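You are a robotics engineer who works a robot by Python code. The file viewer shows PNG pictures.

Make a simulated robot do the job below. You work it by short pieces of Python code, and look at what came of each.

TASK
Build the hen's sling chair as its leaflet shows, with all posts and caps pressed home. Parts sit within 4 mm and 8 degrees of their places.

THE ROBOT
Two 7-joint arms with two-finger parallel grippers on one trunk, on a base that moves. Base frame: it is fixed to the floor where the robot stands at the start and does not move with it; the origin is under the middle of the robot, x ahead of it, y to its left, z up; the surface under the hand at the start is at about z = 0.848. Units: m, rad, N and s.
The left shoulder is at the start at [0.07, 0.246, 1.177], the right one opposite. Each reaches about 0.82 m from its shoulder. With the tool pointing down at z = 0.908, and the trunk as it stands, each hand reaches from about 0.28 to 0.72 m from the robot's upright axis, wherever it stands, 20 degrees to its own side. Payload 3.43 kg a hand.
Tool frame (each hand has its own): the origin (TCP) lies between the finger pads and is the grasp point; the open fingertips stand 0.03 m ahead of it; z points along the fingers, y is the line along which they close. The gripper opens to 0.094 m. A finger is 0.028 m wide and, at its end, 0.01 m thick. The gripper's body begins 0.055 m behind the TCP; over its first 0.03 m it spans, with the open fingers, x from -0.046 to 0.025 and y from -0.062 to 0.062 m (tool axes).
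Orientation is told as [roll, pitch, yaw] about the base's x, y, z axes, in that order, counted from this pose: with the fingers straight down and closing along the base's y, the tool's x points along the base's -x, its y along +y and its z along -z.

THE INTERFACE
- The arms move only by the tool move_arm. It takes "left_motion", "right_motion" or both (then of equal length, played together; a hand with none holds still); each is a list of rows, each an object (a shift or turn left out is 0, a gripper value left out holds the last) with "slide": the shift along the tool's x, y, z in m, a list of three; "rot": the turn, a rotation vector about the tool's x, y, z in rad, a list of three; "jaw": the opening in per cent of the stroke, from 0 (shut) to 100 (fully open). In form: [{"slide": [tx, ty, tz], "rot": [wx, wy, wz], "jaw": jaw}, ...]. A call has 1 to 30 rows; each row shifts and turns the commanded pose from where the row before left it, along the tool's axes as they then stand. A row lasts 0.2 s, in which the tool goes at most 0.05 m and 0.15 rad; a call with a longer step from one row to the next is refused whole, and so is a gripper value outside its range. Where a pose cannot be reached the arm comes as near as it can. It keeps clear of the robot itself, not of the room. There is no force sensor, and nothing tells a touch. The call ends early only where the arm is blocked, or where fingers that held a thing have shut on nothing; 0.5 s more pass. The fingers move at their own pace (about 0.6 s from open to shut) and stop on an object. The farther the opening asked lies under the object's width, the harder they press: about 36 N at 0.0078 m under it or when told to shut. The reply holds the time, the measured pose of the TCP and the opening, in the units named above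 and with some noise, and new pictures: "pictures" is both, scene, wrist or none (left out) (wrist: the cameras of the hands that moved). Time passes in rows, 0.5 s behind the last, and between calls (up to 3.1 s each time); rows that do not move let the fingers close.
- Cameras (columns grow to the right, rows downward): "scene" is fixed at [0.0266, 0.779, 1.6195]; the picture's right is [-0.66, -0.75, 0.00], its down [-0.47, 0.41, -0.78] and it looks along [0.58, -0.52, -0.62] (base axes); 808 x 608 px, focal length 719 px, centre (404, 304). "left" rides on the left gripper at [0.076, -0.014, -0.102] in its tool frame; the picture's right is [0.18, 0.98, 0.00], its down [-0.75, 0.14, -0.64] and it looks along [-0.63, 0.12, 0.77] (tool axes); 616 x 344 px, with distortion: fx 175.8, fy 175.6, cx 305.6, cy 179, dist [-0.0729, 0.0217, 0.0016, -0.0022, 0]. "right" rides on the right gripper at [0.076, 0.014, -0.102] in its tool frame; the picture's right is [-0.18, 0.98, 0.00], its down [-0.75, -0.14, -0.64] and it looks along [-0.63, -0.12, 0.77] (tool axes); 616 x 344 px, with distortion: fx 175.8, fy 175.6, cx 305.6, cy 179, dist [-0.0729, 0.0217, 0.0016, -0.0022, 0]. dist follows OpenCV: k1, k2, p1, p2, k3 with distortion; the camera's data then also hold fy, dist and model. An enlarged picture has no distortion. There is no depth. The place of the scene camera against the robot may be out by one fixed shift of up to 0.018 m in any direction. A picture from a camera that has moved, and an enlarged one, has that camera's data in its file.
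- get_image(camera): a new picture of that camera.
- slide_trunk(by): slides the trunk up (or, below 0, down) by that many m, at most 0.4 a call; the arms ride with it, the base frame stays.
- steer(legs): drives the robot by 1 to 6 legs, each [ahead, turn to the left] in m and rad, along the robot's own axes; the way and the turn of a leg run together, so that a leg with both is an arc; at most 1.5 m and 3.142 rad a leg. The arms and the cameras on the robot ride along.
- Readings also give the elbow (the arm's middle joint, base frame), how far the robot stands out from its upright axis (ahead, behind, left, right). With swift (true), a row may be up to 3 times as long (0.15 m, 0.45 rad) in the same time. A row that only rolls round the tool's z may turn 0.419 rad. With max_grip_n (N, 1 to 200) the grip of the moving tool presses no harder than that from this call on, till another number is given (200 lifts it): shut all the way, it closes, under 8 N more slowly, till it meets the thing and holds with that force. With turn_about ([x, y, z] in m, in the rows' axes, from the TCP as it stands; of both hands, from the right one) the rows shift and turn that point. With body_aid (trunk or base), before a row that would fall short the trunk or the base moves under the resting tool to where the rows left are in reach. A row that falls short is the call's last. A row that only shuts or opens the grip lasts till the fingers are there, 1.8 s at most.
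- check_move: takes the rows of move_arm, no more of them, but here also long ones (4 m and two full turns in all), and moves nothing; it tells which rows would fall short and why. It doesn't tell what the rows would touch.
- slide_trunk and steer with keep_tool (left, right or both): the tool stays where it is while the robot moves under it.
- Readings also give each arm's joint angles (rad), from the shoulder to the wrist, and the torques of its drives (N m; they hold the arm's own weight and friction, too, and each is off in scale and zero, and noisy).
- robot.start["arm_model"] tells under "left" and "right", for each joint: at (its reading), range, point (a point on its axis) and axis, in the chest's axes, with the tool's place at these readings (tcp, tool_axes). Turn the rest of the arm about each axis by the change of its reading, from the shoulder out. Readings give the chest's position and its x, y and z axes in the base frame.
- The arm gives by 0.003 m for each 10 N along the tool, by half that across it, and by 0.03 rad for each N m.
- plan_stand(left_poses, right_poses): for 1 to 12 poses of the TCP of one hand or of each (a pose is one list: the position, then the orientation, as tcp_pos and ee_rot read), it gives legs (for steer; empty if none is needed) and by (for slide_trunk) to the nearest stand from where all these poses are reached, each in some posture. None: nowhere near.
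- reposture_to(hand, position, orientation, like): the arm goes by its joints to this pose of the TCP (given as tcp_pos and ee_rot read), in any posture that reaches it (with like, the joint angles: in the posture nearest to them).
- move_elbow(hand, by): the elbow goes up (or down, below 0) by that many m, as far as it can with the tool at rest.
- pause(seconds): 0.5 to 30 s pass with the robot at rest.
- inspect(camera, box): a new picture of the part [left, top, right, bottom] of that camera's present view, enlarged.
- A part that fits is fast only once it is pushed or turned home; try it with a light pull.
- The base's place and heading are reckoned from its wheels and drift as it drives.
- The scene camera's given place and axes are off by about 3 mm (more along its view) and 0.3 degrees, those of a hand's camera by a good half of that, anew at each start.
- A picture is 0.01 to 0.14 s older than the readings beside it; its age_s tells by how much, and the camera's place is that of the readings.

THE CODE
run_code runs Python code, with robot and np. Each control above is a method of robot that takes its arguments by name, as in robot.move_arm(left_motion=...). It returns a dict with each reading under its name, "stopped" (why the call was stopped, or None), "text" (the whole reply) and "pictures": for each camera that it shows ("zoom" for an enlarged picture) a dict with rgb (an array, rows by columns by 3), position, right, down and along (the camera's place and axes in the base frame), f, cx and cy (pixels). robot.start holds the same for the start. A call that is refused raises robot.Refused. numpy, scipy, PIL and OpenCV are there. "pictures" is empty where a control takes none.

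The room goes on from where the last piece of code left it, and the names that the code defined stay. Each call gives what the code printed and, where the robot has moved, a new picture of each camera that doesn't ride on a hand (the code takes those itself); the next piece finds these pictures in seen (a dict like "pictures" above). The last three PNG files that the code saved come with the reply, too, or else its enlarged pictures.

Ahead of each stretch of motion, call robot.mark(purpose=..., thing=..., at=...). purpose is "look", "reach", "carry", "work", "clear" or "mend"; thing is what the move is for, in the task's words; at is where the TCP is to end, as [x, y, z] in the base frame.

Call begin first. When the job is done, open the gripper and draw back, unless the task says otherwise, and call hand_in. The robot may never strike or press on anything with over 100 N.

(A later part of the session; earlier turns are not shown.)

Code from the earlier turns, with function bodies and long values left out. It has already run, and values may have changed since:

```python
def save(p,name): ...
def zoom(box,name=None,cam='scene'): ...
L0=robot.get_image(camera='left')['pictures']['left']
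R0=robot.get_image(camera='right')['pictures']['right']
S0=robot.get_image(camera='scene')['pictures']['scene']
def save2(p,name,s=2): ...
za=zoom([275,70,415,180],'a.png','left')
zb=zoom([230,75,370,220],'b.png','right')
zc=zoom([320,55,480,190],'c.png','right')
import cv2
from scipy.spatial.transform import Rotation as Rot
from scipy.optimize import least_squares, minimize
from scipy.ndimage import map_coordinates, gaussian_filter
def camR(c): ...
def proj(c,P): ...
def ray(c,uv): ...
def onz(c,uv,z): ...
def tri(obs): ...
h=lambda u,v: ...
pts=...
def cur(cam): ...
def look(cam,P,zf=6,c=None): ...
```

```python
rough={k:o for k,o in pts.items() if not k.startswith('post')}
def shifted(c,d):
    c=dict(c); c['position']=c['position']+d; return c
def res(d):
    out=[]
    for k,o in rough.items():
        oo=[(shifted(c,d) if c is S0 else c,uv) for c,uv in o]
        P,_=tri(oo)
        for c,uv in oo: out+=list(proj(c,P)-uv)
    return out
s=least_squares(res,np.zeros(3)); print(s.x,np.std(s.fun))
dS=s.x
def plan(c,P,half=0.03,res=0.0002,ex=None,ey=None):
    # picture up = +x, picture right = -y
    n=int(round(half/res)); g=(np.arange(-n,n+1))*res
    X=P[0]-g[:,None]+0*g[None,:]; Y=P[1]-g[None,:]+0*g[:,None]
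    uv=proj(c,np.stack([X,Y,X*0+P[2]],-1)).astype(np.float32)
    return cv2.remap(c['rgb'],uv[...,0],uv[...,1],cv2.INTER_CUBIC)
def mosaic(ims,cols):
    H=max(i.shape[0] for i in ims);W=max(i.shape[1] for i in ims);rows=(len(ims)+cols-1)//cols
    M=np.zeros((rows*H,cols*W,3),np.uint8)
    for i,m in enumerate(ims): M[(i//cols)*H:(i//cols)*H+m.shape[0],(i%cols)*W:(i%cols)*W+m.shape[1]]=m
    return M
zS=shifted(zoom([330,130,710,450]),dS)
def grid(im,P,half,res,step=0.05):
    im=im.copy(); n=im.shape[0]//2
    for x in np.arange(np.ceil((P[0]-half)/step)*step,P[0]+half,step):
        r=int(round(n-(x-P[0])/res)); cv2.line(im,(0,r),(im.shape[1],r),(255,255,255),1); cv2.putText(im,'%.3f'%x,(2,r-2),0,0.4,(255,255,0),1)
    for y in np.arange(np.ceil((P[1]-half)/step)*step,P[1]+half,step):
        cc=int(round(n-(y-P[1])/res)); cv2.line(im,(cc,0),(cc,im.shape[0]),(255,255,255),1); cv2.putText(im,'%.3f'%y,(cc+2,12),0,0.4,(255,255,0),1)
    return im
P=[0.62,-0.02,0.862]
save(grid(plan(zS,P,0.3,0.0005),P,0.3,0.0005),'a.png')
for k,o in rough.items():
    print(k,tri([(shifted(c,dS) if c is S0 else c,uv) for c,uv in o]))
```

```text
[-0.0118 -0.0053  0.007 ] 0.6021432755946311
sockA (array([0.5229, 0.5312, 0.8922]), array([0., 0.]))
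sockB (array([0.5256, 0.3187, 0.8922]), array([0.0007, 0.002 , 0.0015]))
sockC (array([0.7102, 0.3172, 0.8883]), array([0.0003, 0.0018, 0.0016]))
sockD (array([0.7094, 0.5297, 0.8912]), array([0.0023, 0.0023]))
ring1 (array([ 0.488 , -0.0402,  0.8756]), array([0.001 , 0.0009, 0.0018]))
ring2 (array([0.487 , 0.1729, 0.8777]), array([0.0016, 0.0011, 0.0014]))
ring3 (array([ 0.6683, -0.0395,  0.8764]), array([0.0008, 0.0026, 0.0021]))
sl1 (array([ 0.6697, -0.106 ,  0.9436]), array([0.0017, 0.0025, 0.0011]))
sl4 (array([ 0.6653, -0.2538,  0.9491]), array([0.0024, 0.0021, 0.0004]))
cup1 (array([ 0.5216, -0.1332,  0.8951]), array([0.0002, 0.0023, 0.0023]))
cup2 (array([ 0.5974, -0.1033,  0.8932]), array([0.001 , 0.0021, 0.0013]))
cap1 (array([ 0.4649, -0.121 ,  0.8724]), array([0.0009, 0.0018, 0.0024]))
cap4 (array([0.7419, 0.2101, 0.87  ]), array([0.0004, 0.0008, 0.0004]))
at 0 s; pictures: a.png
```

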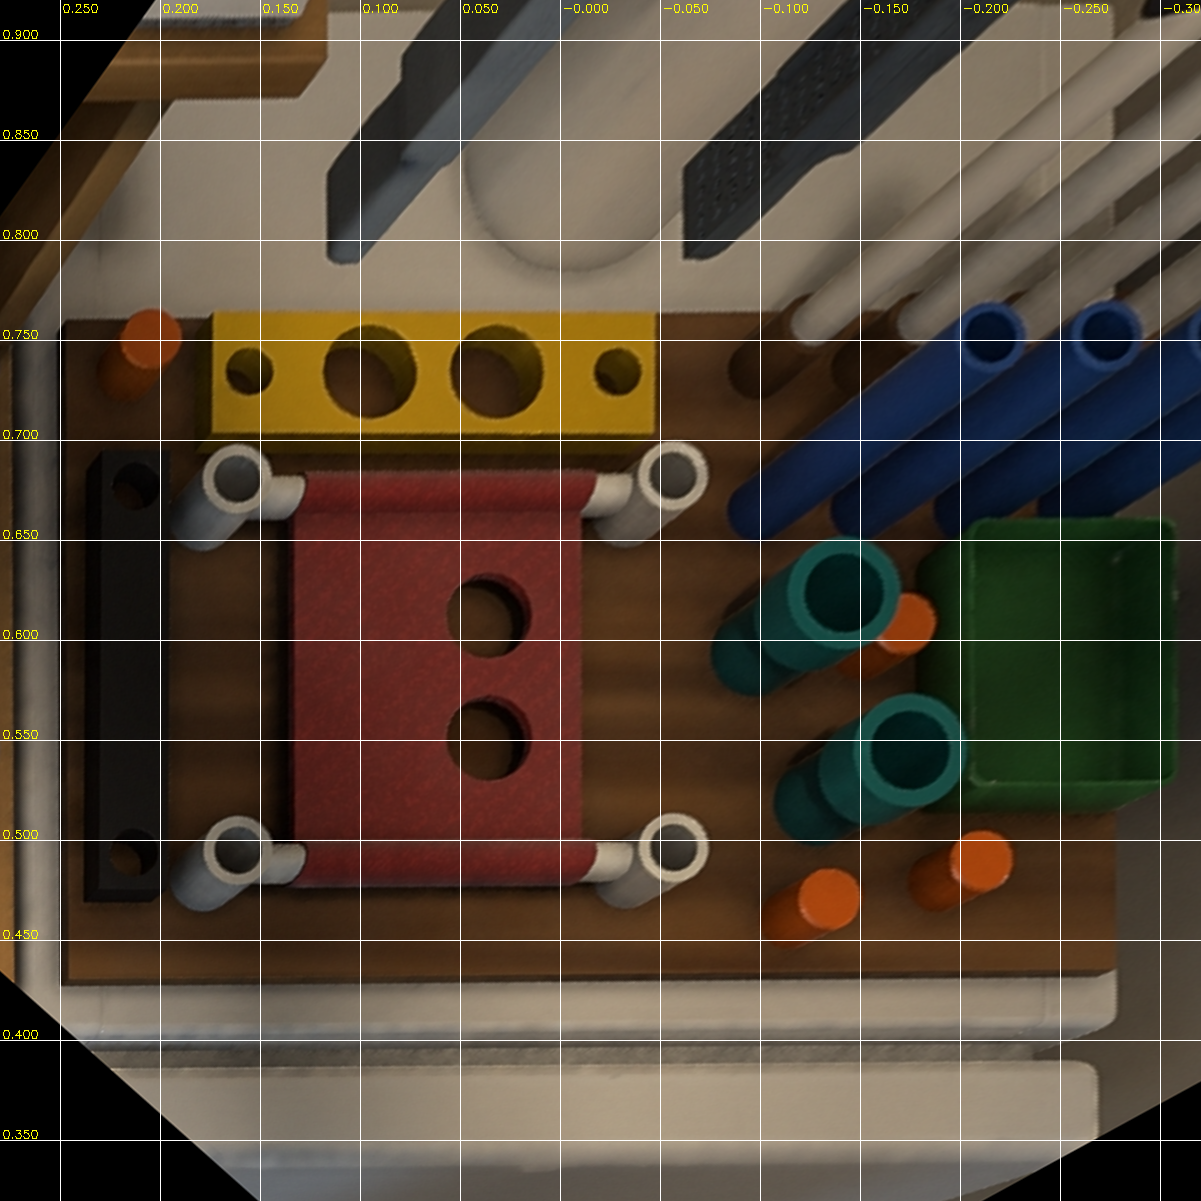

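```python
def samp(c,P):
    if '_f' not in c: c['_f']=np.sqrt(gaussian_filter(c['rgb'].astype(np.float32),(0.7,0.7,0))+4)*10
    uv=proj(c,P).astype(np.float32); sh=uv.shape[:-1]
    u=uv[...,0].reshape(-1,sh[-1]);v=uv[...,1].reshape(-1,sh[-1])
    return cv2.remap(c['_f'],u,v,cv2.INTER_LINEAR,borderMode=cv2.BORDER_REPLICATE).reshape(sh+(3,))
def fitcirc(c,P,radii,search=0.006,win=0.0012,arc=None,fixr=False,N=72):
    P=np.array(P,float); th=np.linspace(0,2*np.pi,N,endpoint=False) if arc is None else np.radians(np.linspace(arc[0],arc[1],N))
    U=np.stack([np.cos(th),np.sin(th),0*th],-1)
    if search>0:
        g=np.arange(-search,search+1e-9,0.0004); G=np.stack(np.meshgrid(g,g,[0],indexing='ij'),-1).reshape(-1,3)
        sc=0
        for r in radii:
            a=samp(c,P+G[:,None]+U*(r+0.0008))-samp(c,P+G[:,None]+U*(r-0.0008))
            sc=sc+np.sqrt(np.linalg.norm(a,axis=-1)).mean(1)
        P=P+G[np.argmax(sc)]
    rr=list(radii)
    for it in range(2):
        E=[];I=[];Wt=[]
        w=win if it==0 else win*0.6
        d=np.linspace(-w,w,41)
        for i,r in enumerate(rr):
            Q=P+U[:,None]*(r+d)[None,:,None]
            e=0.00025
            gr=np.linalg.norm(samp(c,Q+U[:,None]*e)-samp(c,Q-U[:,None]*e),axis=-1)
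            gr=gaussian_filter(gr,(0,1.5))
            j=gr.argmax(1); ok=(j>0)&(j<40); m=gr.max(1); ok&=m>max(1.0,0.15*np.median(m))
            E.append(Q[np.arange(N),j][ok]);I+= [i]*ok.sum()
        E=np.concatenate(E);I=np.array(I,int)
        if fixr:
            s=least_squares(lambda p:(np.linalg.norm(E[:,:2]-p[:2],axis=1)-np.array(radii)[I])*1e3,P[:2],loss='cauchy',f_scale=0.15,x_scale=1e-3)
        else:
            s=least_squares(lambda p:(np.linalg.norm(E[:,:2]-p[:2],axis=1)-p[2:][I])*1e3,np.r_[P[:2],rr],loss='cauchy',f_scale=0.15,x_scale=1e-3); rr=list(s.x[2:])
        P[:2]=s.x[:2]
    return dict(P=P,r=np.array(rr),med=np.median(abs(s.fun)),n=len(E),uv=proj(c,P),E=E,c=c)
def drawfit(f,label='',half=None,px=200):
    half=half or max(f['r'])*1.5; res=2*half/px
    im=plan(f['c'],f['P'],half,res).copy(); n=im.shape[0]//2
    im=(255*(im/255.)**0.7).astype(np.uint8)
    for r in f['r']:
        for t in np.linspace(0,2*np.pi,36,endpoint=False):
            cv2.circle(im,(int(round(n+r/res*np.cos(t))),int(round(n+r/res*np.sin(t)))),0,(0,255,0),1)
    cv2.putText(im,label,(2,12),0,0.42,(255,255,0),1); return im
feat={
'sockA':([0.524,0.532,0.891],[0.0175,0.009],'SL'),
'sockB':([0.5256,0.3187,0.891],[0.0175,0.009],'SLR'),
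'sockC':([0.710,0.317,0.891],[0.0175,0.009],'SLR'),
'sockD':([0.709,0.531,0.891],[0.0175,0.009],'SR'),
'ring1':([0.488,-0.040,0.8765],[0.017,0.012],'SLR'),
'ring2':([0.487,0.173,0.8765],[0.017,0.012],'SLR'),
'ring3':([0.669,-0.0395,0.8765],[0.017,0.012],'SLR'),
'ring4':([0.669,0.173,0.8765],[0.017,0.012],'SR'),
'sl1':([0.667,-0.105,0.946],[0.0155,0.0115],'SLR'),
'sl2':([0.667,-0.155,0.946],[0.0155,0.0115],'SLR'),
'sl3':([0.667,-0.205,0.946],[0.0155,0.0115],'SLR'),
'sl4':([0.667,-0.255,0.946],[0.0155,0.0115],'SLR'),
'cup1':([0.5216,-0.1332,0.894],[0.027,0.019],'SLR'),
'cup2':([0.5974,-0.1033,0.894],[0.027,0.019],'SLR'),
'cap1':([0.4649,-0.121,0.872],[0.015],'SLR'),
'cap2':([0.483,-0.197,0.872],[0.015],'SR'),
'cap3':([0.601,-0.160,0.872],[0.015],'SR'),
'cap4':([0.7419,0.210,0.872],[0.015],'SLR'),
'yh1':([0.733,-0.028,0.863],[0.0115],'SLR'),
'yh2':([0.733,0.156,0.863],[0.0115],'SR'),
'yc1':([0.733,0.032,0.863],[0.023],'SL'),
'yc2':([0.733,0.096,0.863],[0.023],'S'),
'bh1':([0.494,0.213,0.861],[0.0115],'SLR'),
'bh2':([0.678,0.212,0.861],[0.0115],'SLR'),
}
CAM={'S':('scene',shifted(S0,dS)),'L':('left',L0),'R':('right',R0)}
F={};ims={'S':[],'L':[],'R':[]}
for k,(P,radii,cs) in feat.items():
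    for ch in cs:
        nm,c=CAM[ch]; z=look(nm,P,6,c)
        if ch=='S': z=shifted(z,dS)
        try:
            f=fitcirc(z,P,radii,0.008); F[k,ch]=f
            print(k,ch,f['P'],f['r']*1e3,round(f['med'],3),f['n'])
            ims[ch].append(drawfit(f,k+ch))
        except Exception as e: print(k,ch,'fail',e)
for ch,n in zip('SLR','abc'): save(mosaic(ims[ch],6),n+'.png')
```

```text
sockA S [0.5236 0.5309 0.891 ] [18.2336  9.545 ] 0.034 144
sockA L [0.5256 0.5328 0.891 ] [18.3412  9.4693] 0.05 143
sockB S [0.5248 0.3177 0.891 ] [18.2573  9.5419] 0.043 144
sockB L [0.5252 0.3192 0.891 ] [18.3143  9.4952] 0.033 144
sockB R [0.5308 0.321  0.891 ] [18.2859  9.3543] 0.075 143
sockC S [0.7074 0.3179 0.891 ] [18.2928  9.5492] 0.041 143
sockC L [0.7079 0.3187 0.891 ] [18.2612  9.4016] 0.074 143
sockC R [0.7135 0.3202 0.891 ] [18.1636  9.2682] 0.128 142
sockD S [0.7059 0.5311 0.891 ] [18.2249  9.5401] 0.039 143
sockD R [0.7147 0.5339 0.891 ] [18.2963  9.3244] 0.105 141
ring1 S [ 0.4868 -0.0407  0.8765] [16.8376 11.7574] 0.041 144
ring1 L [ 0.4859 -0.038   0.8765] [16.6825 11.6215] 0.037 144
ring1 R [ 0.4899 -0.0386  0.8765] [16.7597 11.4665] 0.038 142
ring2 S [0.4855 0.1729 0.8765] [16.7813 11.7341] 0.037 135
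ring2 L [0.4861 0.1735 0.8765] [16.7304 11.6158] 0.039 142
ring2 R [0.4909 0.1732 0.8765] [16.8501 11.534 ] 0.07 143
ring3 S [ 0.6692 -0.0404  0.8765] [16.8496 11.7492] 0.065 144
ring3 L [ 0.6671 -0.0378  0.8765] [16.7735 11.5632] 0.071 143
ring3 R [ 0.6713 -0.0395  0.8765] [16.8824 11.3925] 0.089 142
ring4 S [0.6676 0.1732 0.8765] [16.7749 11.7374] 0.046 137
ring4 R [0.6724 0.1724 0.8765] [17.0009 11.4154] 0.107 141
sl1 S [ 0.6701 -0.1061  0.946 ] [15.7331 11.5434] 0.075 142
sl1 L [ 0.6677 -0.103   0.946 ] [15.6514 11.3503] 0.073 142
sl1 R [ 0.6711 -0.1054  0.946 ] [15.7363 11.2371] 0.069 137
sl2 S [ 0.6707 -0.1581  0.946 ] [15.7881 11.5415] 0.08 142
sl2 L [ 0.6677 -0.154   0.946 ] [15.6344 11.3472] 0.08 143
sl2 R [ 0.6709 -0.1567  0.946 ] [15.7302 11.2371] 0.08 141
sl3 S [ 0.6713 -0.2102  0.946 ] [15.7205 11.5436] 0.071 143
sl3 L [ 0.6675 -0.2049  0.946 ] [15.5063 11.3447] 0.058 142
sl3 R [ 0.6707 -0.2079  0.946 ] [15.7302 11.2237] 0.086 144
sl4 S [ 0.6718 -0.2623  0.946 ] [15.6709 11.5632] 0.079 142
sl4 L [ 0.6678 -0.2562  0.946 ] [15.466  11.3617] 0.068 142
sl4 R [ 0.6705 -0.259   0.946 ] [15.6339 11.2222] 0.085 142
cup1 S [ 0.5223 -0.135   0.894 ] [26.9418 19.0136] 0.071 144
cup1 L [ 0.5212 -0.1313  0.894 ] [26.6154 18.7611] 0.043 144
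cup1 R [ 0.5246 -0.1335  0.894 ] [26.6856 18.6772] 0.057 144
cup2 S [ 0.5977 -0.1033  0.894 ] [26.9205 19.0072] 0.072 144
cup2 L [ 0.5961 -0.1002  0.894 ] [26.6266 18.7462] 0.053 144
cup2 R [ 0.5995 -0.1027  0.894 ] [26.6855 18.6591] 0.065 144
cap1 S [ 0.4643 -0.1223  0.872 ] [15.0959] 0.076 72
cap1 L [ 0.4632 -0.1186  0.872 ] [14.9122] 0.049 67
cap1 R [ 0.4667 -0.1195  0.872 ] [14.8306] 0.094 72
cap2 S [ 0.483  -0.1971  0.872 ] [15.1523] 0.127 68
cap2 R [ 0.4843 -0.1934  0.872 ] [14.7978] 0.1 72
cap3 S [ 0.6003 -0.159   0.872 ] [15.4315] 0.096 53
cap3 R [ 0.6008 -0.1565  0.872 ] [14.9178] 0.083 72
cap4 S [0.7406 0.2122 0.872 ] [14.9978] 0.085 69
cap4 L [0.7407 0.2118 0.872 ] [14.9214] 0.096 70
cap4 R [0.7452 0.21   0.872 ] [14.8882] 0.192 64
yh1 S [ 0.7326 -0.0274  0.863 ] [11.9287] 0.054 72
yh1 L [ 0.7298 -0.0243  0.863 ] [11.7703] 0.104 72
yh1 R [ 0.7342 -0.0229  0.863 ] [11.6149] 0.075 72
yh2 S [0.7329 0.1565 0.863 ] [11.8874] 0.066 72
yh2 R [0.737  0.1602 0.863 ] [11.6228] 0.11 54
yc1 S [0.7327 0.0329 0.863 ] [23.4499] 0.069 72
yc1 L [0.7304 0.0355 0.863 ] [23.2197] 0.096 72
yc2 S [0.7327 0.0963 0.863 ] [23.4219] 0.096 72
bh1 S [0.4941 0.2126 0.861 ] [12.0688] 0.094 67
bh1 L [0.4926 0.2158 0.861 ] [12.1362] 0.121 65
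bh1 R [0.4979 0.22   0.861 ] [12.0373] 0.091 67
bh2 S [0.6774 0.2114 0.861 ] [11.8367] 0.157 69
bh2 L [0.6763 0.214  0.861 ] [11.7113] 0.125 69
bh2 R [0.6818 0.2177 0.861 ] [11.5761] 0.11 66
at 0 s; pictures: a.png, b.png, c.png
```

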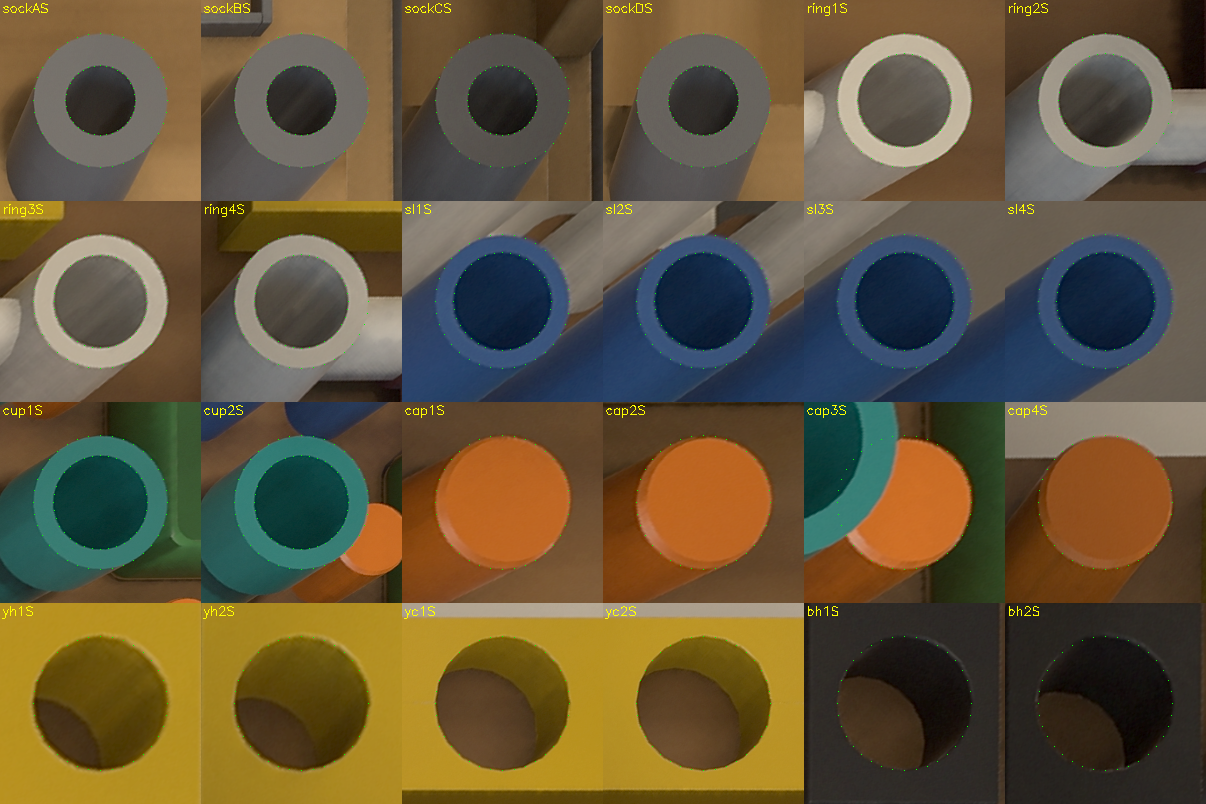

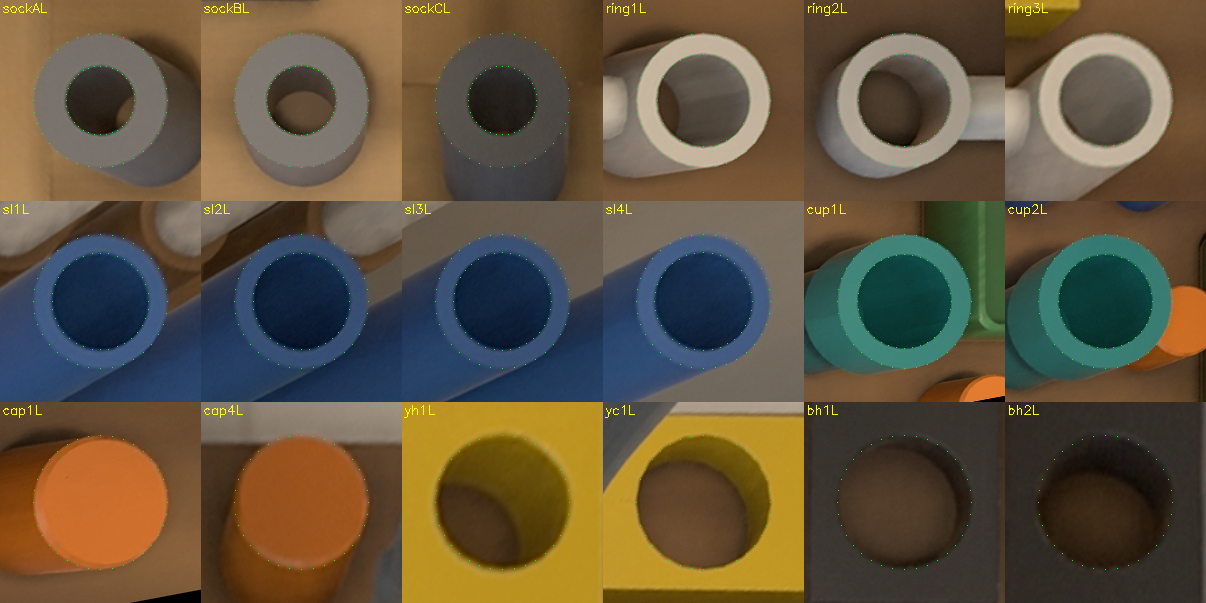

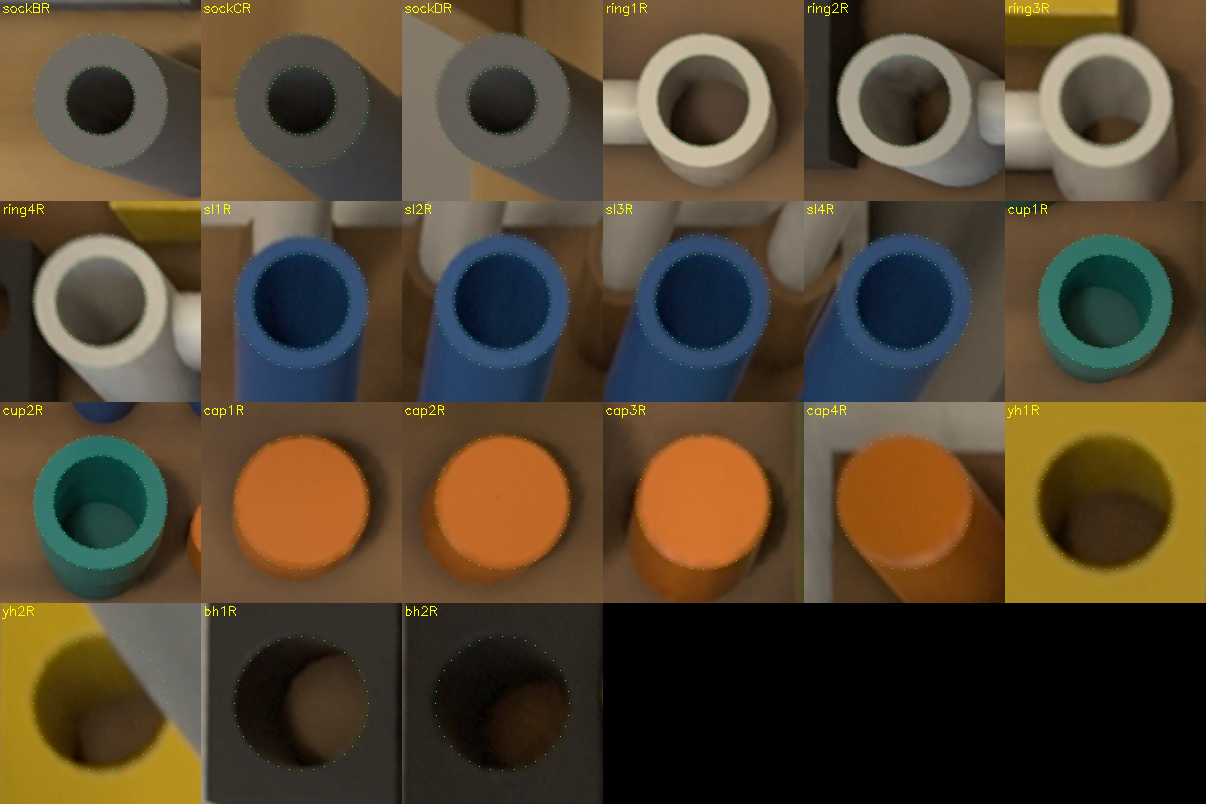

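```python
for k in ['left_tcp_pos','left_ee_rot','left_joint angles','right_tcp_pos','chest position']: print(k,robot.start[k])
r=robot.get_image(camera='left'); print(r.keys(), r['text'])
def corr(c,p):
    # p: shift (3) and turn (3) in the camera's own axes
    c=dict(c); M=camR(c); c['position']=c['position']+p[:3]@M
    M2=Rot.from_rotvec(p[3:]).as_matrix().T@M; c['right'],c['down'],c['along']=M2; return c
names=list(feat); grp=lambda k:{'yc':'yh'}.get(k[:-1],k[:-1]); groups=sorted({grp(k) for k in names})
def unpack(x):
    cp={ch:x[6*i:6*i+6] for i,ch in enumerate('SLR')}; zs=dict(zip(groups,x[18:18+len(groups)])); xy=x[18+len(groups):].reshape(-1,2)
    return cp,{k:np.r_[xy[i],zs[grp(k)]] for i,k in enumerate(names)}
def res(x):
    cp,PP=unpack(x); out=[]
    for (k,ch),f in F.items():
        c=corr(f['c'],cp[ch]); d=np.linalg.norm(PP[k]-c['position'])
        sig=0.0004 if k.startswith('cap') else 0.0001
        out+=list((proj(c,PP[k])-f['uv'])/c['f']*d/sig)
    out+=list(cp['S'][:3]/0.01)+list(cp['S'][3:]/0.005)
    for ch in 'LR': out+=list(cp[ch][:3]/0.0017)+list(cp[ch][3:]/0.003)
    return np.array(out)
x0=np.r_[np.zeros(18),[np.mean([feat[k][0][2] for k in names if grp(k)==g]) for g in groups],np.array([feat[k][0][:2] for k in names]).ravel()]
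s=least_squares(res,x0,x_scale=1e-3,loss='soft_l1'); cp,PP=unpack(s.x)
print(np.std(s.fun),np.abs(s.fun).max()); print(cp)
for k in names: print(k,PP[k])
cov=np.linalg.inv(s.jac.T@s.jac); print(np.sqrt(np.diag(cov))[:30])
```

```text
left_tcp_pos [0.4918, 0.3215, 1.2005]
left_ee_rot [0.0, -0.001, 0.002]
left_joint angles [2.889, -0.038, -0.239, 1.6, 0.557, -1.553, 0.208]
right_tcp_pos [0.4513, -0.1058, 1.1898]
chest position [0.0006, 0.0002, 1.1764]
dict_keys(['stopped', 'text', 'taken', 'pictures']) taken
0.5127767782091972 2.7440442065295034
{'S': array([-0.0009, -0.0051,  0.0055, -0.0035,  0.0005,  0.0044]), 'L': array([-0.0001,  0.0005,  0.0015, -0.0006, -0.0021, -0.0019]), 'R': array([-0.0002, -0.0007, -0.0017,  0.0005,  0.0008, -0.0043])}
sockA [0.5263 0.5296 0.8937]
sockB [0.5261 0.3181 0.8937]
sockC [0.7074 0.3177 0.8937]
sockD [0.7076 0.5293 0.8937]
ring1 [ 0.4878 -0.0389  0.8768]
ring2 [0.4878 0.1728 0.8768]
ring3 [ 0.6691 -0.039   0.8768]
ring4 [0.6692 0.1727 0.8768]
sl1 [ 0.6702 -0.105   0.9455]
sl2 [ 0.6703 -0.1564  0.9455]
sl3 [ 0.6703 -0.2077  0.9455]
sl4 [ 0.6706 -0.2593  0.9455]
cup1 [ 0.5234 -0.1339  0.893 ]
cup2 [ 0.5986 -0.1027  0.893 ]
cap1 [ 0.4651 -0.1201  0.8719]
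cap2 [ 0.4831 -0.1941  0.8719]
cap3 [ 0.5998 -0.1565  0.8719]
cap4 [0.7423 0.2109 0.8719]
yh1 [ 0.7293 -0.0228  0.8667]
yh2 [0.731  0.1586 0.8667]
yc1 [0.7298 0.0366 0.8667]
yc2 [0.7303 0.0992 0.8667]
bh1 [0.4934 0.216  0.8664]
bh2 [0.6748 0.2143 0.8664]
[0.0027 0.0019 0.0045 0.0006 0.0019 0.0016 0.0016 0.0014 0.0019 0.0007 0.0016 0.0019 0.0017 0.0014 0.002  0.0006 0.0016 0.0019 0.0031 0.0031 0.003  0.0031
 0.0028 0.003  0.0031 0.0021 0.0027 0.0019 0.0017 0.0026]
at 0 s; pictures: none, as the robot has not moved
```

```python
SC=lambda z:corr(shifted(z,dS),cp['S'])
S0c=SC(S0)
def lookS(P,zf=6): return SC(look('scene',P,zf,S0c))
def fitz(c,xy,r,z0,z1,arc=None,n=121):
    # height of the lower front edge of an upright cylinder
    a=np.arctan2(*(c['position'][:2]-xy[:2])[::-1]); th=a+np.radians(np.linspace(*(arc or (-60,60)),41))
    zs=np.linspace(z0,z1,n)
    Q=np.stack([xy[0]+r*np.cos(th)[None]+0*zs[:,None],xy[1]+r*np.sin(th)[None]+0*zs[:,None],zs[:,None]+0*th[None]],-1)
    e=np.array([0,0,0.0004]); g=np.median(np.linalg.norm(samp(c,Q+e)-samp(c,Q-e),axis=-1),axis=1)
    pk=[i for i in range(1,n-1) if g[i]>=g[i-1] and g[i]>g[i+1]]; pk.sort(key=lambda i:-g[i])
    return [(round(zs[i],4),round(float(g[i]),1)) for i in pk[:4]]
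for k,r,z0,z1 in [('sockA',.0182,.855,.885),('sockB',.0182,.855,.885),('sockD',.0182,.855,.885),('ring2',.0167,.84,.87),('ring1',.0167,.84,.87),('sl1',.0156,.84,.87),('sl2',.0156,.84,.87),('cap1',.015,.84,.865),('cap2',.015,.84,.865),('cup1',.0266,.86,.89),('cup1',.0215,.84,.865),('cup2',.0215,.84,.865)]:
    print(k,r,fitz(lookS(PP[k]*[1,1,0]+[0,0,z0+.01]),PP[k],r,z0,z1))
za=corr(look('left',[0.73,-0.18,0.94],3.5,L0),cp['L']); save2(za,'a.png')
zb=corr(look('right',[0.72,-0.18,0.90],5,R0),cp['R']); save2(zb,'b.png')
zoom([160,125,225,185],'c.png');
```

```text
sockA 0.0182 [(np.float64(0.8678), 23.4), (np.float64(0.857), 1.6), (np.float64(0.8575), 1.4), (np.float64(0.8602), 1.4)]
sockB 0.0182 [(np.float64(0.8678), 30.2), (np.float64(0.8658), 2.4), (np.float64(0.8592), 2.1), (np.float64(0.8605), 1.5)]
sockD 0.0182 [(np.float64(0.8678), 16.8), (np.float64(0.863), 2.3), (np.float64(0.8638), 2.3), (np.float64(0.8652), 2.2)]
ring2 0.0167 [(np.float64(0.8545), 25.6), (np.float64(0.8628), 1.8), (np.float64(0.8648), 1.8), (np.float64(0.8618), 1.7)]
ring1 0.0167 [(np.float64(0.8548), 20.7), (np.float64(0.8528), 2.7), (np.float64(0.858), 1.9), (np.float64(0.856), 1.9)]
sl1 0.0156 [(np.float64(0.855), 23.9), (np.float64(0.8502), 1.8), (np.float64(0.8495), 1.7), (np.float64(0.8515), 1.5)]
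sl2 0.0156 [(np.float64(0.855), 27.7), (np.float64(0.8458), 1.3), (np.float64(0.8428), 1.2), (np.float64(0.8528), 1.1)]
cap1 0.015 [(np.float64(0.855), 16.4), (np.float64(0.8575), 2.2), (np.float64(0.8569), 2.2), (np.float64(0.8533), 2.0)]
cap2 0.015 [(np.float64(0.855), 14.3), (np.float64(0.8527), 2.1), (np.float64(0.8517), 1.8), (np.float64(0.8588), 1.6)]
cup1 0.0266 [(np.float64(0.8788), 23.0), (np.float64(0.8738), 3.6), (np.float64(0.8615), 1.5), (np.float64(0.8622), 1.5)]
cup1 0.0215 [(np.float64(0.8548), 17.5), (np.float64(0.8529), 5.1), (np.float64(0.8508), 1.5), (np.float64(0.8492), 1.5)]
cup2 0.0215 [(np.float64(0.8548), 18.4), (np.float64(0.8527), 4.4), (np.float64(0.8508), 2.3), (np.float64(0.85), 2.0)]
at 0 s; pictures: a.png, b.png, c.png
```

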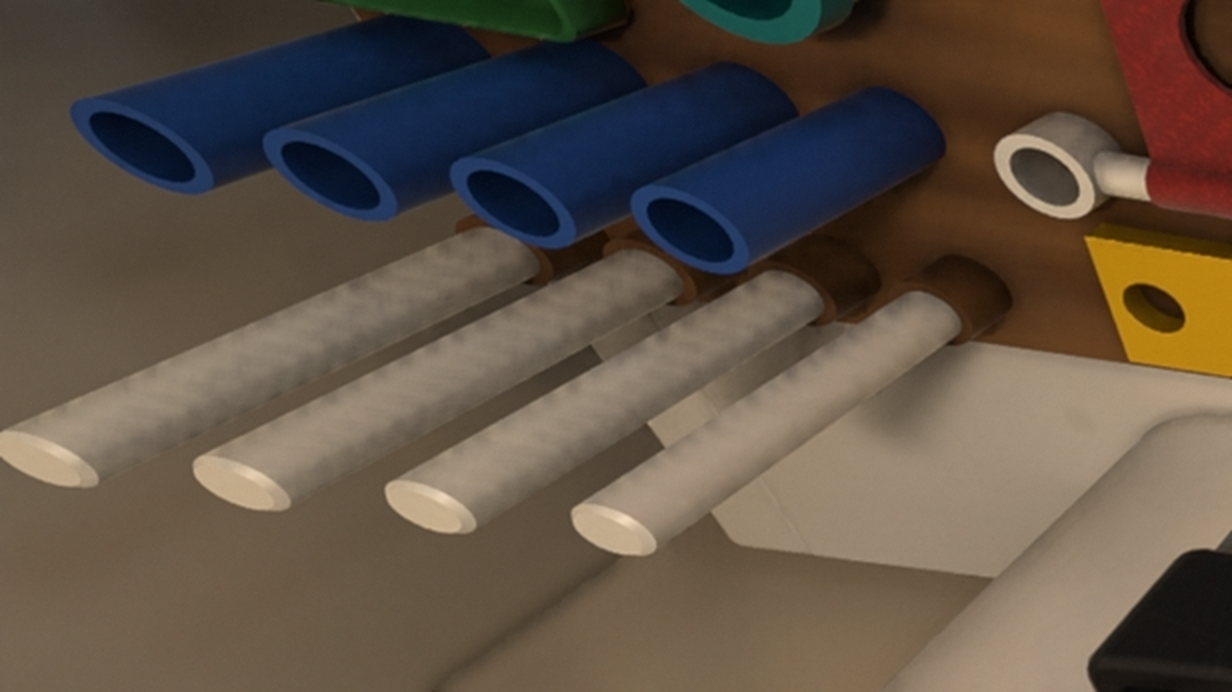

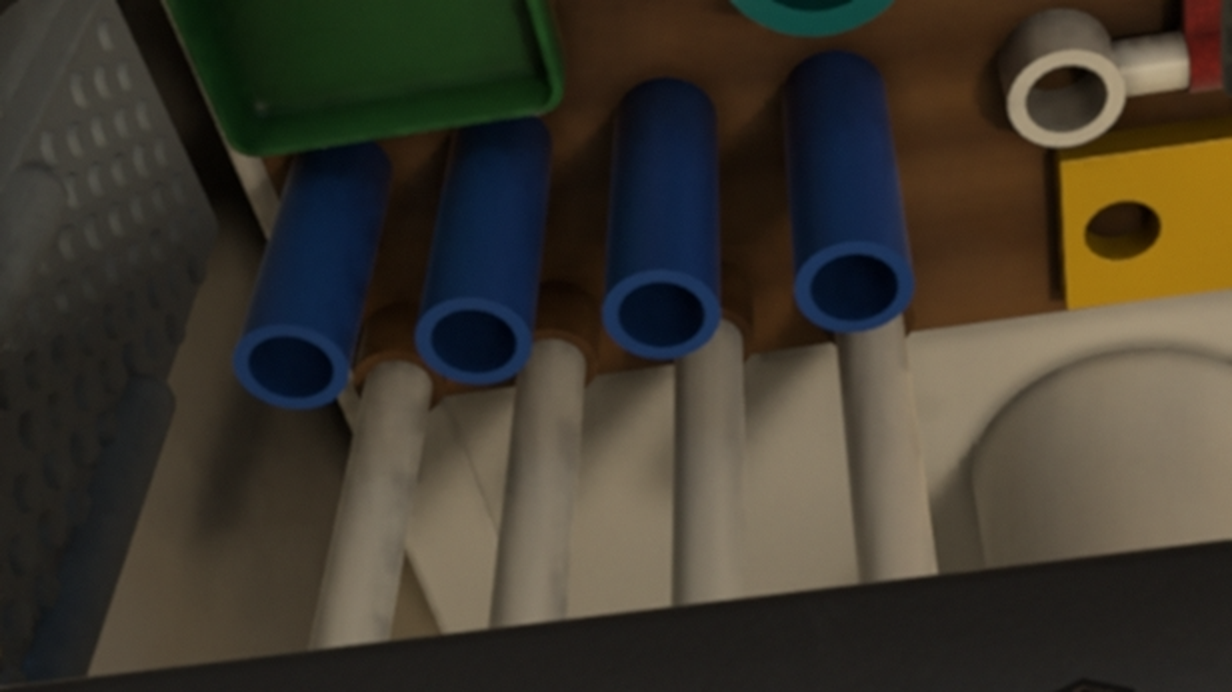

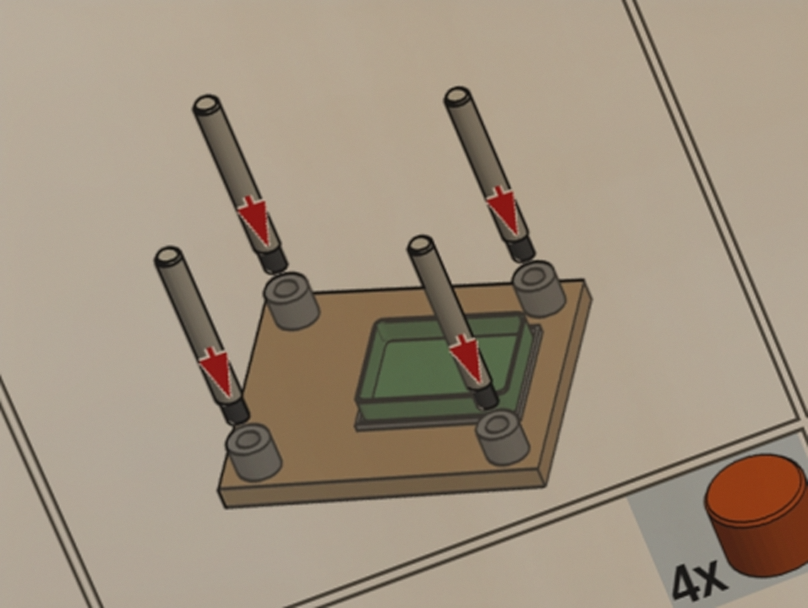

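```python
def cyl_edges(c,xy,r,zs,search=0.004,rs=0.0012,tilt=(0,0),z0=0):
    # for each height: lateral offset of an upright cylinder's axis and its radius, from both outline edges
    out=[]
    for z in zs:
        C=np.array([xy[0]+tilt[0]*(z-z0),xy[1]+tilt[1]*(z-z0),z]); v=C[:2]-c['position'][:2]; D=np.linalg.norm(v); v=v/D; n=np.array([-v[1],v[0],0])
        st=0.00005; d=np.arange(-(r+search+rs+.002),r+search+rs+.002,st)
        Q=C+n*d[None,:,None]+np.array([0,0,1.])*np.linspace(-0.002,0.002,9)[:,None,None]
        pr=samp(c,Q).mean(0); g=np.linalg.norm(gaussian_filter(pr,(3,0),order=(1,0)),axis=-1)
        ra=r*D/np.sqrt(D*D-r*r)
        mid=(d[:,None]+d[None])/2; hw=(d[None]-d[:,None])/2
        sc=np.sqrt(g[:,None]*g[None]); sc[(abs(mid)>search)|(abs(hw-ra)>rs)]=0
        i,j=np.unravel_index(sc.argmax(),sc.shape)
        out.append(dict(z=z,off=mid[i,j],r=hw[i,j]*r/ra,n=n,C=C,s=sc[i,j]))
    return out
zs_=lookS([0.74,-0.18,0.95],4.5)
holder=None
for i in range(4):
    xy=np.array([0.738,-0.105-0.0514*i])
    for nm,c,zz in [('S',zs_,[.90,.93,.96,.99]),('L',za,[.90,.93,.96,.99]),('R',zb,[.90,.93,.96])]:
        e=cyl_edges(c,xy,0.0105,zz,0.006)
        print(i,nm,e[0]['n'][:2],[(round(q['off']*1e3,2),round(q['r']*1e3,2)) for q in e])
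```

```text
0 S [0.7733 0.6341] [(np.float64(2.28), np.float64(10.82)), (np.float64(2.18), np.float64(10.72)), (np.float64(2.18), np.float64(10.72)), (np.float64(2.23), np.float64(10.77))]
0 L [0.7883 0.6153] [(np.float64(1.95), np.float64(10.85)), (np.float64(0.68), np.float64(9.57)), (np.float64(1.88), np.float64(10.67)), (np.float64(1.85), np.float64(10.75))]
0 R [0.0367 0.9993] [(np.float64(0.35), np.float64(10.65)), (np.float64(0.08), np.float64(10.17)), (np.float64(0.58), np.float64(10.67))]
1 S [0.7906 0.6123] [(np.float64(1.9), np.float64(11.3)), (np.float64(2.28), np.float64(10.62)), (np.float64(2.38), np.float64(10.77)), (np.float64(2.4), np.float64(10.75))]
1 L [0.8216 0.5701] [(np.float64(2.13), np.float64(10.97)), (np.float64(1.85), np.float64(10.6)), (np.float64(2.03), np.float64(10.87)), (np.float64(2.03), np.float64(10.82))]
1 R [0.1753 0.9845] [(np.float64(0.98), np.float64(10.57)), (np.float64(0.35), np.float64(10.05)), (np.float64(0.78), np.float64(10.27))]
2 S [0.8063 0.5916] [(np.float64(1.7), np.float64(11.65)), (np.float64(2.5), np.float64(10.85)), (np.float64(2.55), np.float64(10.8)), (np.float64(1.85), np.float64(10.15))]
2 L [0.8481 0.5298] [(np.float64(2.5), np.float64(11.15)), (np.float64(2.38), np.float64(10.97)), (np.float64(2.38), np.float64(10.97)), (np.float64(2.33), np.float64(10.92))]
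2 R [0.3042 0.9526] [(np.float64(1.05), np.float64(10.65)), (np.float64(1.35), np.float64(10.65)), (np.float64(0.98), np.float64(10.37))]
3 S [0.8204 0.5718] [(np.float64(2.68), np.float64(10.87)), (np.float64(2.65), np.float64(10.85)), (np.float64(2.73), np.float64(10.87)), (np.float64(2.03), np.float64(10.17))]
3 L [0.8695 0.4939] [(np.float64(2.6), np.float64(11.0)), (np.float64(2.58), np.float64(11.02)), (np.float64(1.53), np.float64(9.92)), (np.float64(1.65), np.float64(10.05))]
3 R [0.4184 0.9083] [(np.float64(-1.92), np.float64(11.62)), (np.float64(0.38), np.float64(9.87)), (np.float64(1.45), np.float64(10.9))]
at 0 s; pictures: 100_zoom.png
```

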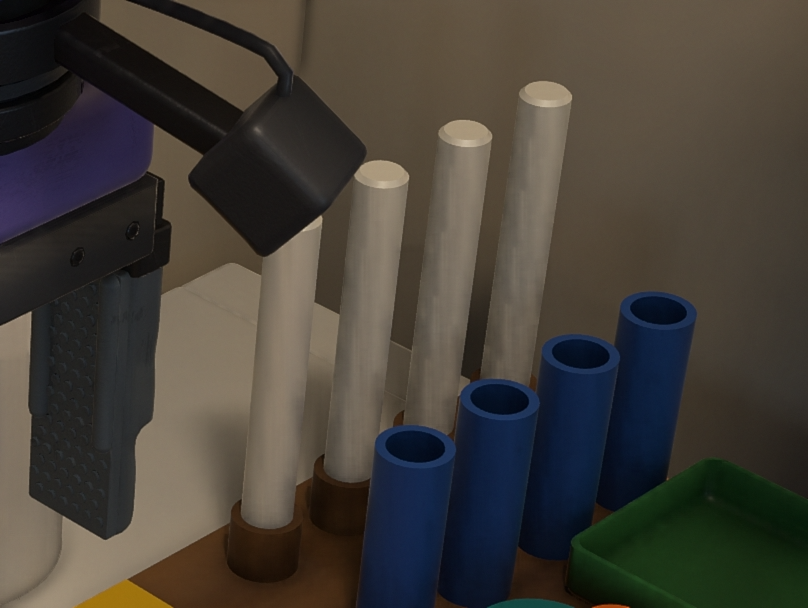

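```python
for i in range(4): PP['post%d'%(i+1)]=np.array([0.7404,-0.1047-0.0513*i,1.02])
for i,uv in [(2,(382,172)),(3,(465,131)),(4,(545,92))]:
    d=ray(zs_,uv); xy=PP['post%d'%i][:2]; t=(xy-zs_['position'][:2])@d[:2]/(d[:2]@d[:2]); P=zs_['position']+t*d; print(P)
    f=fitcirc(zs_,P,[0.0085],0.001,0.0008); print(f['P'],f['r'],f['med'])
print('chamfer',fitz(zs_,PP['post2'],0.0107,1.0,1.035))
print('shoulder',fitz(zs_,PP['post1'],0.0107,.86,.9),fitz(zs_,PP['post1'],0.0147,.845,.89))
zt=lookS([0.58,-0.23,0.87],5.5); ztR=corr(look('right',[0.58,-0.23,0.87],5,R0),cp['R'])
ims=[]
for c in (zt,ztR):
    P=[0.58,-0.23,0.876]; ims.append(grid(plan(c,P,0.08,0.00025),P,0.08,0.00025,0.02))
save(mosaic(ims,2),'a.png')
zr=lookS([0.617,0.38,0.87],4.5); zrL=corr(look('left',[0.617,0.38,0.87],5,L0),cp['L'])
ims=[]
for c in (zr,zrL):
    P=[0.617,0.38,0.872]; ims.append(grid(plan(c,P,0.08,0.00025),P,0.08,0.00025,0.02))
save(mosaic(ims,2),'b.png')
zoom([500,0,808,400],'c.png');
```

```text
[ 0.7405 -0.156   1.0182]
[ 0.7416 -0.157   1.0182] [0.0088] 0.09783749320849133
[ 0.7407 -0.2071  1.0184]
[ 0.7415 -0.2083  1.0184] [0.0088] 0.07234405058585518
[ 0.7409 -0.2583  1.0183]
[ 0.7417 -0.2598  1.0183] [0.0088] 0.10089118519687137
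chamfer [(np.float64(1.0169), 18.1), (np.float64(1.0283), 7.8), (np.float64(1.0201), 4.0), (np.float64(1.0248), 0.8)]
shoulder [(np.float64(0.8793), 28.2), (np.float64(0.8763), 6.0), (np.float64(0.8813), 4.1), (np.float64(0.8657), 1.4)] [(np.float64(0.8821), 20.3), (np.float64(0.8551), 16.3), (np.float64(0.8791), 8.5), (np.float64(0.884), 4.5)]
at 0 s; pictures: a.png, b.png, c.png
```

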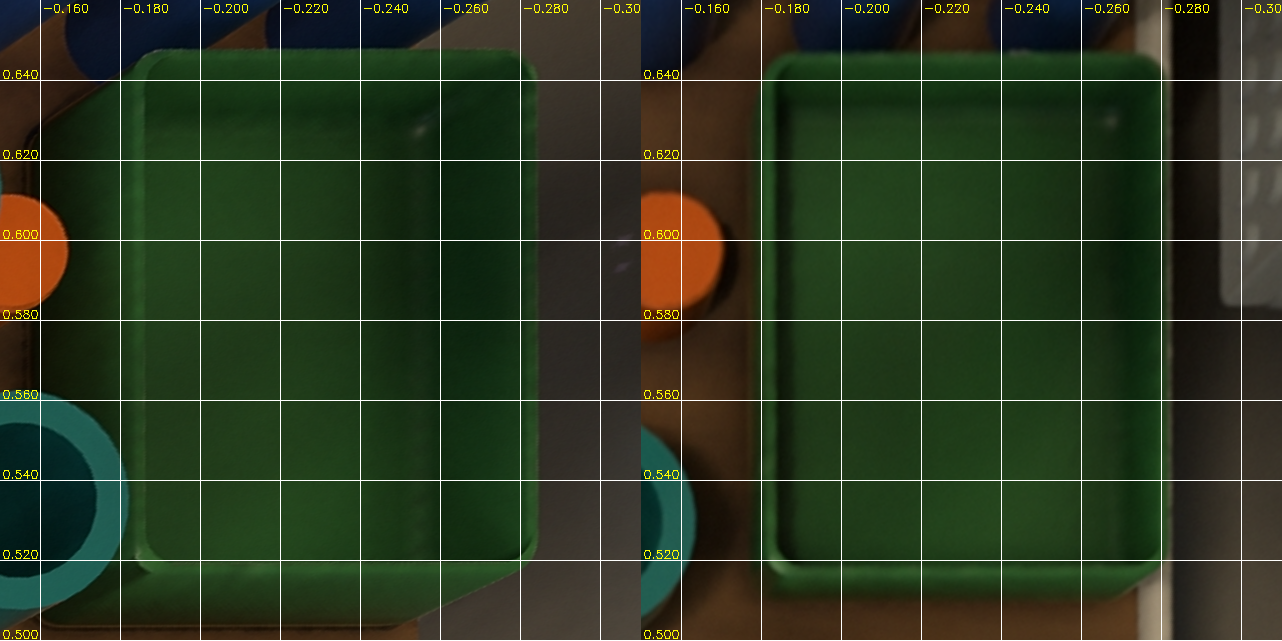

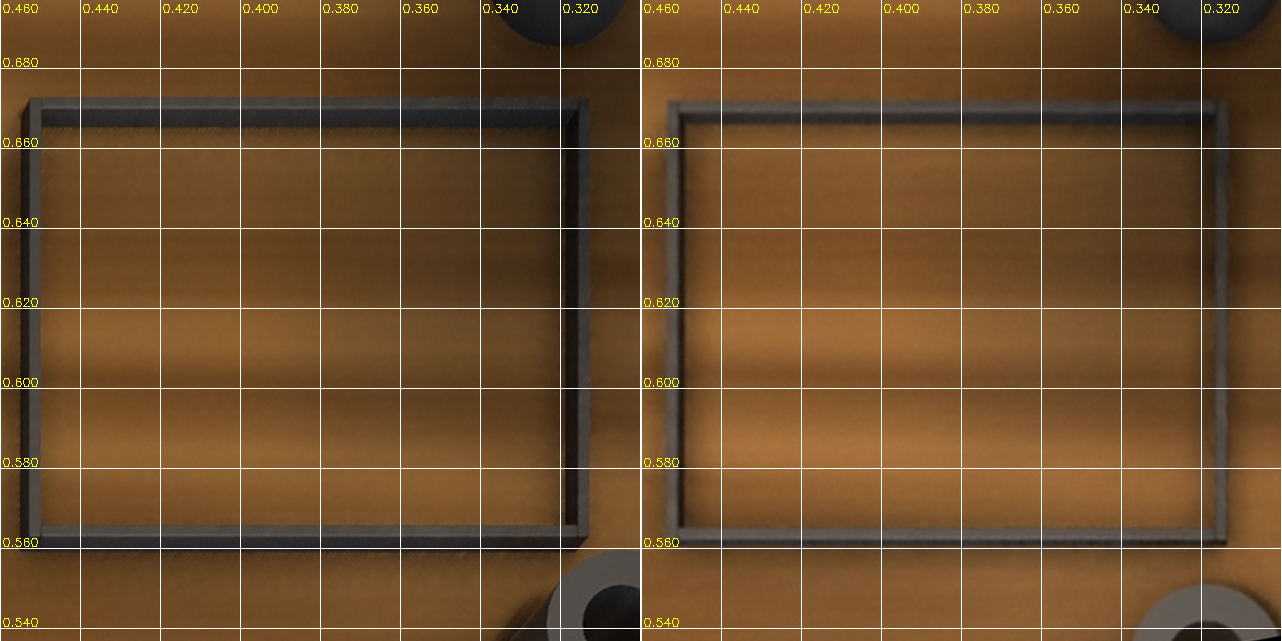

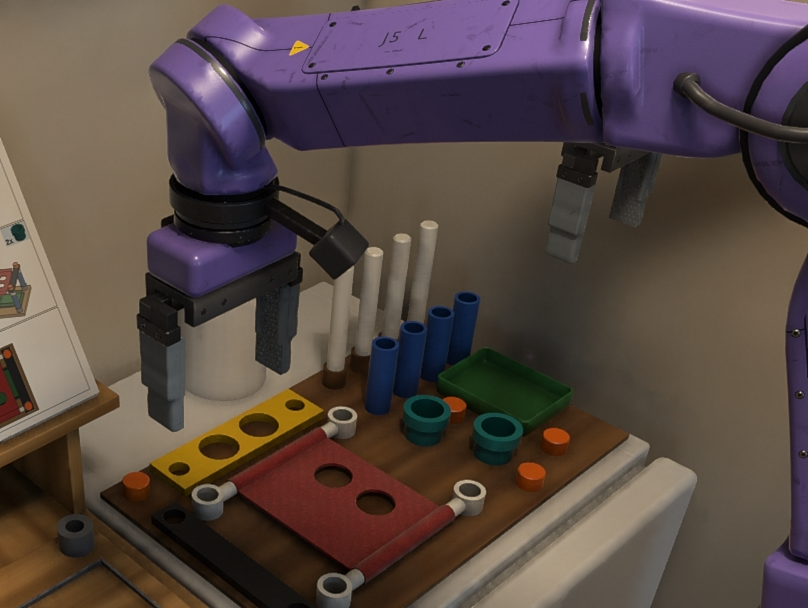

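```python
L0c=corr(L0,cp['L']);R0c=corr(R0,cp['R'])
z1=SC(zoom([480,380,808,608],'a.png'))
z2=corr(zoom([200,0,500,120],None,'right'),cp['R']);save2(z2,'b.png')
z3=corr(zoom([220,0,560,240],None,'left'),cp['L']);save2(z3,'c.png')
```

```text
at 0 s; pictures: a.png, b.png, c.png
```

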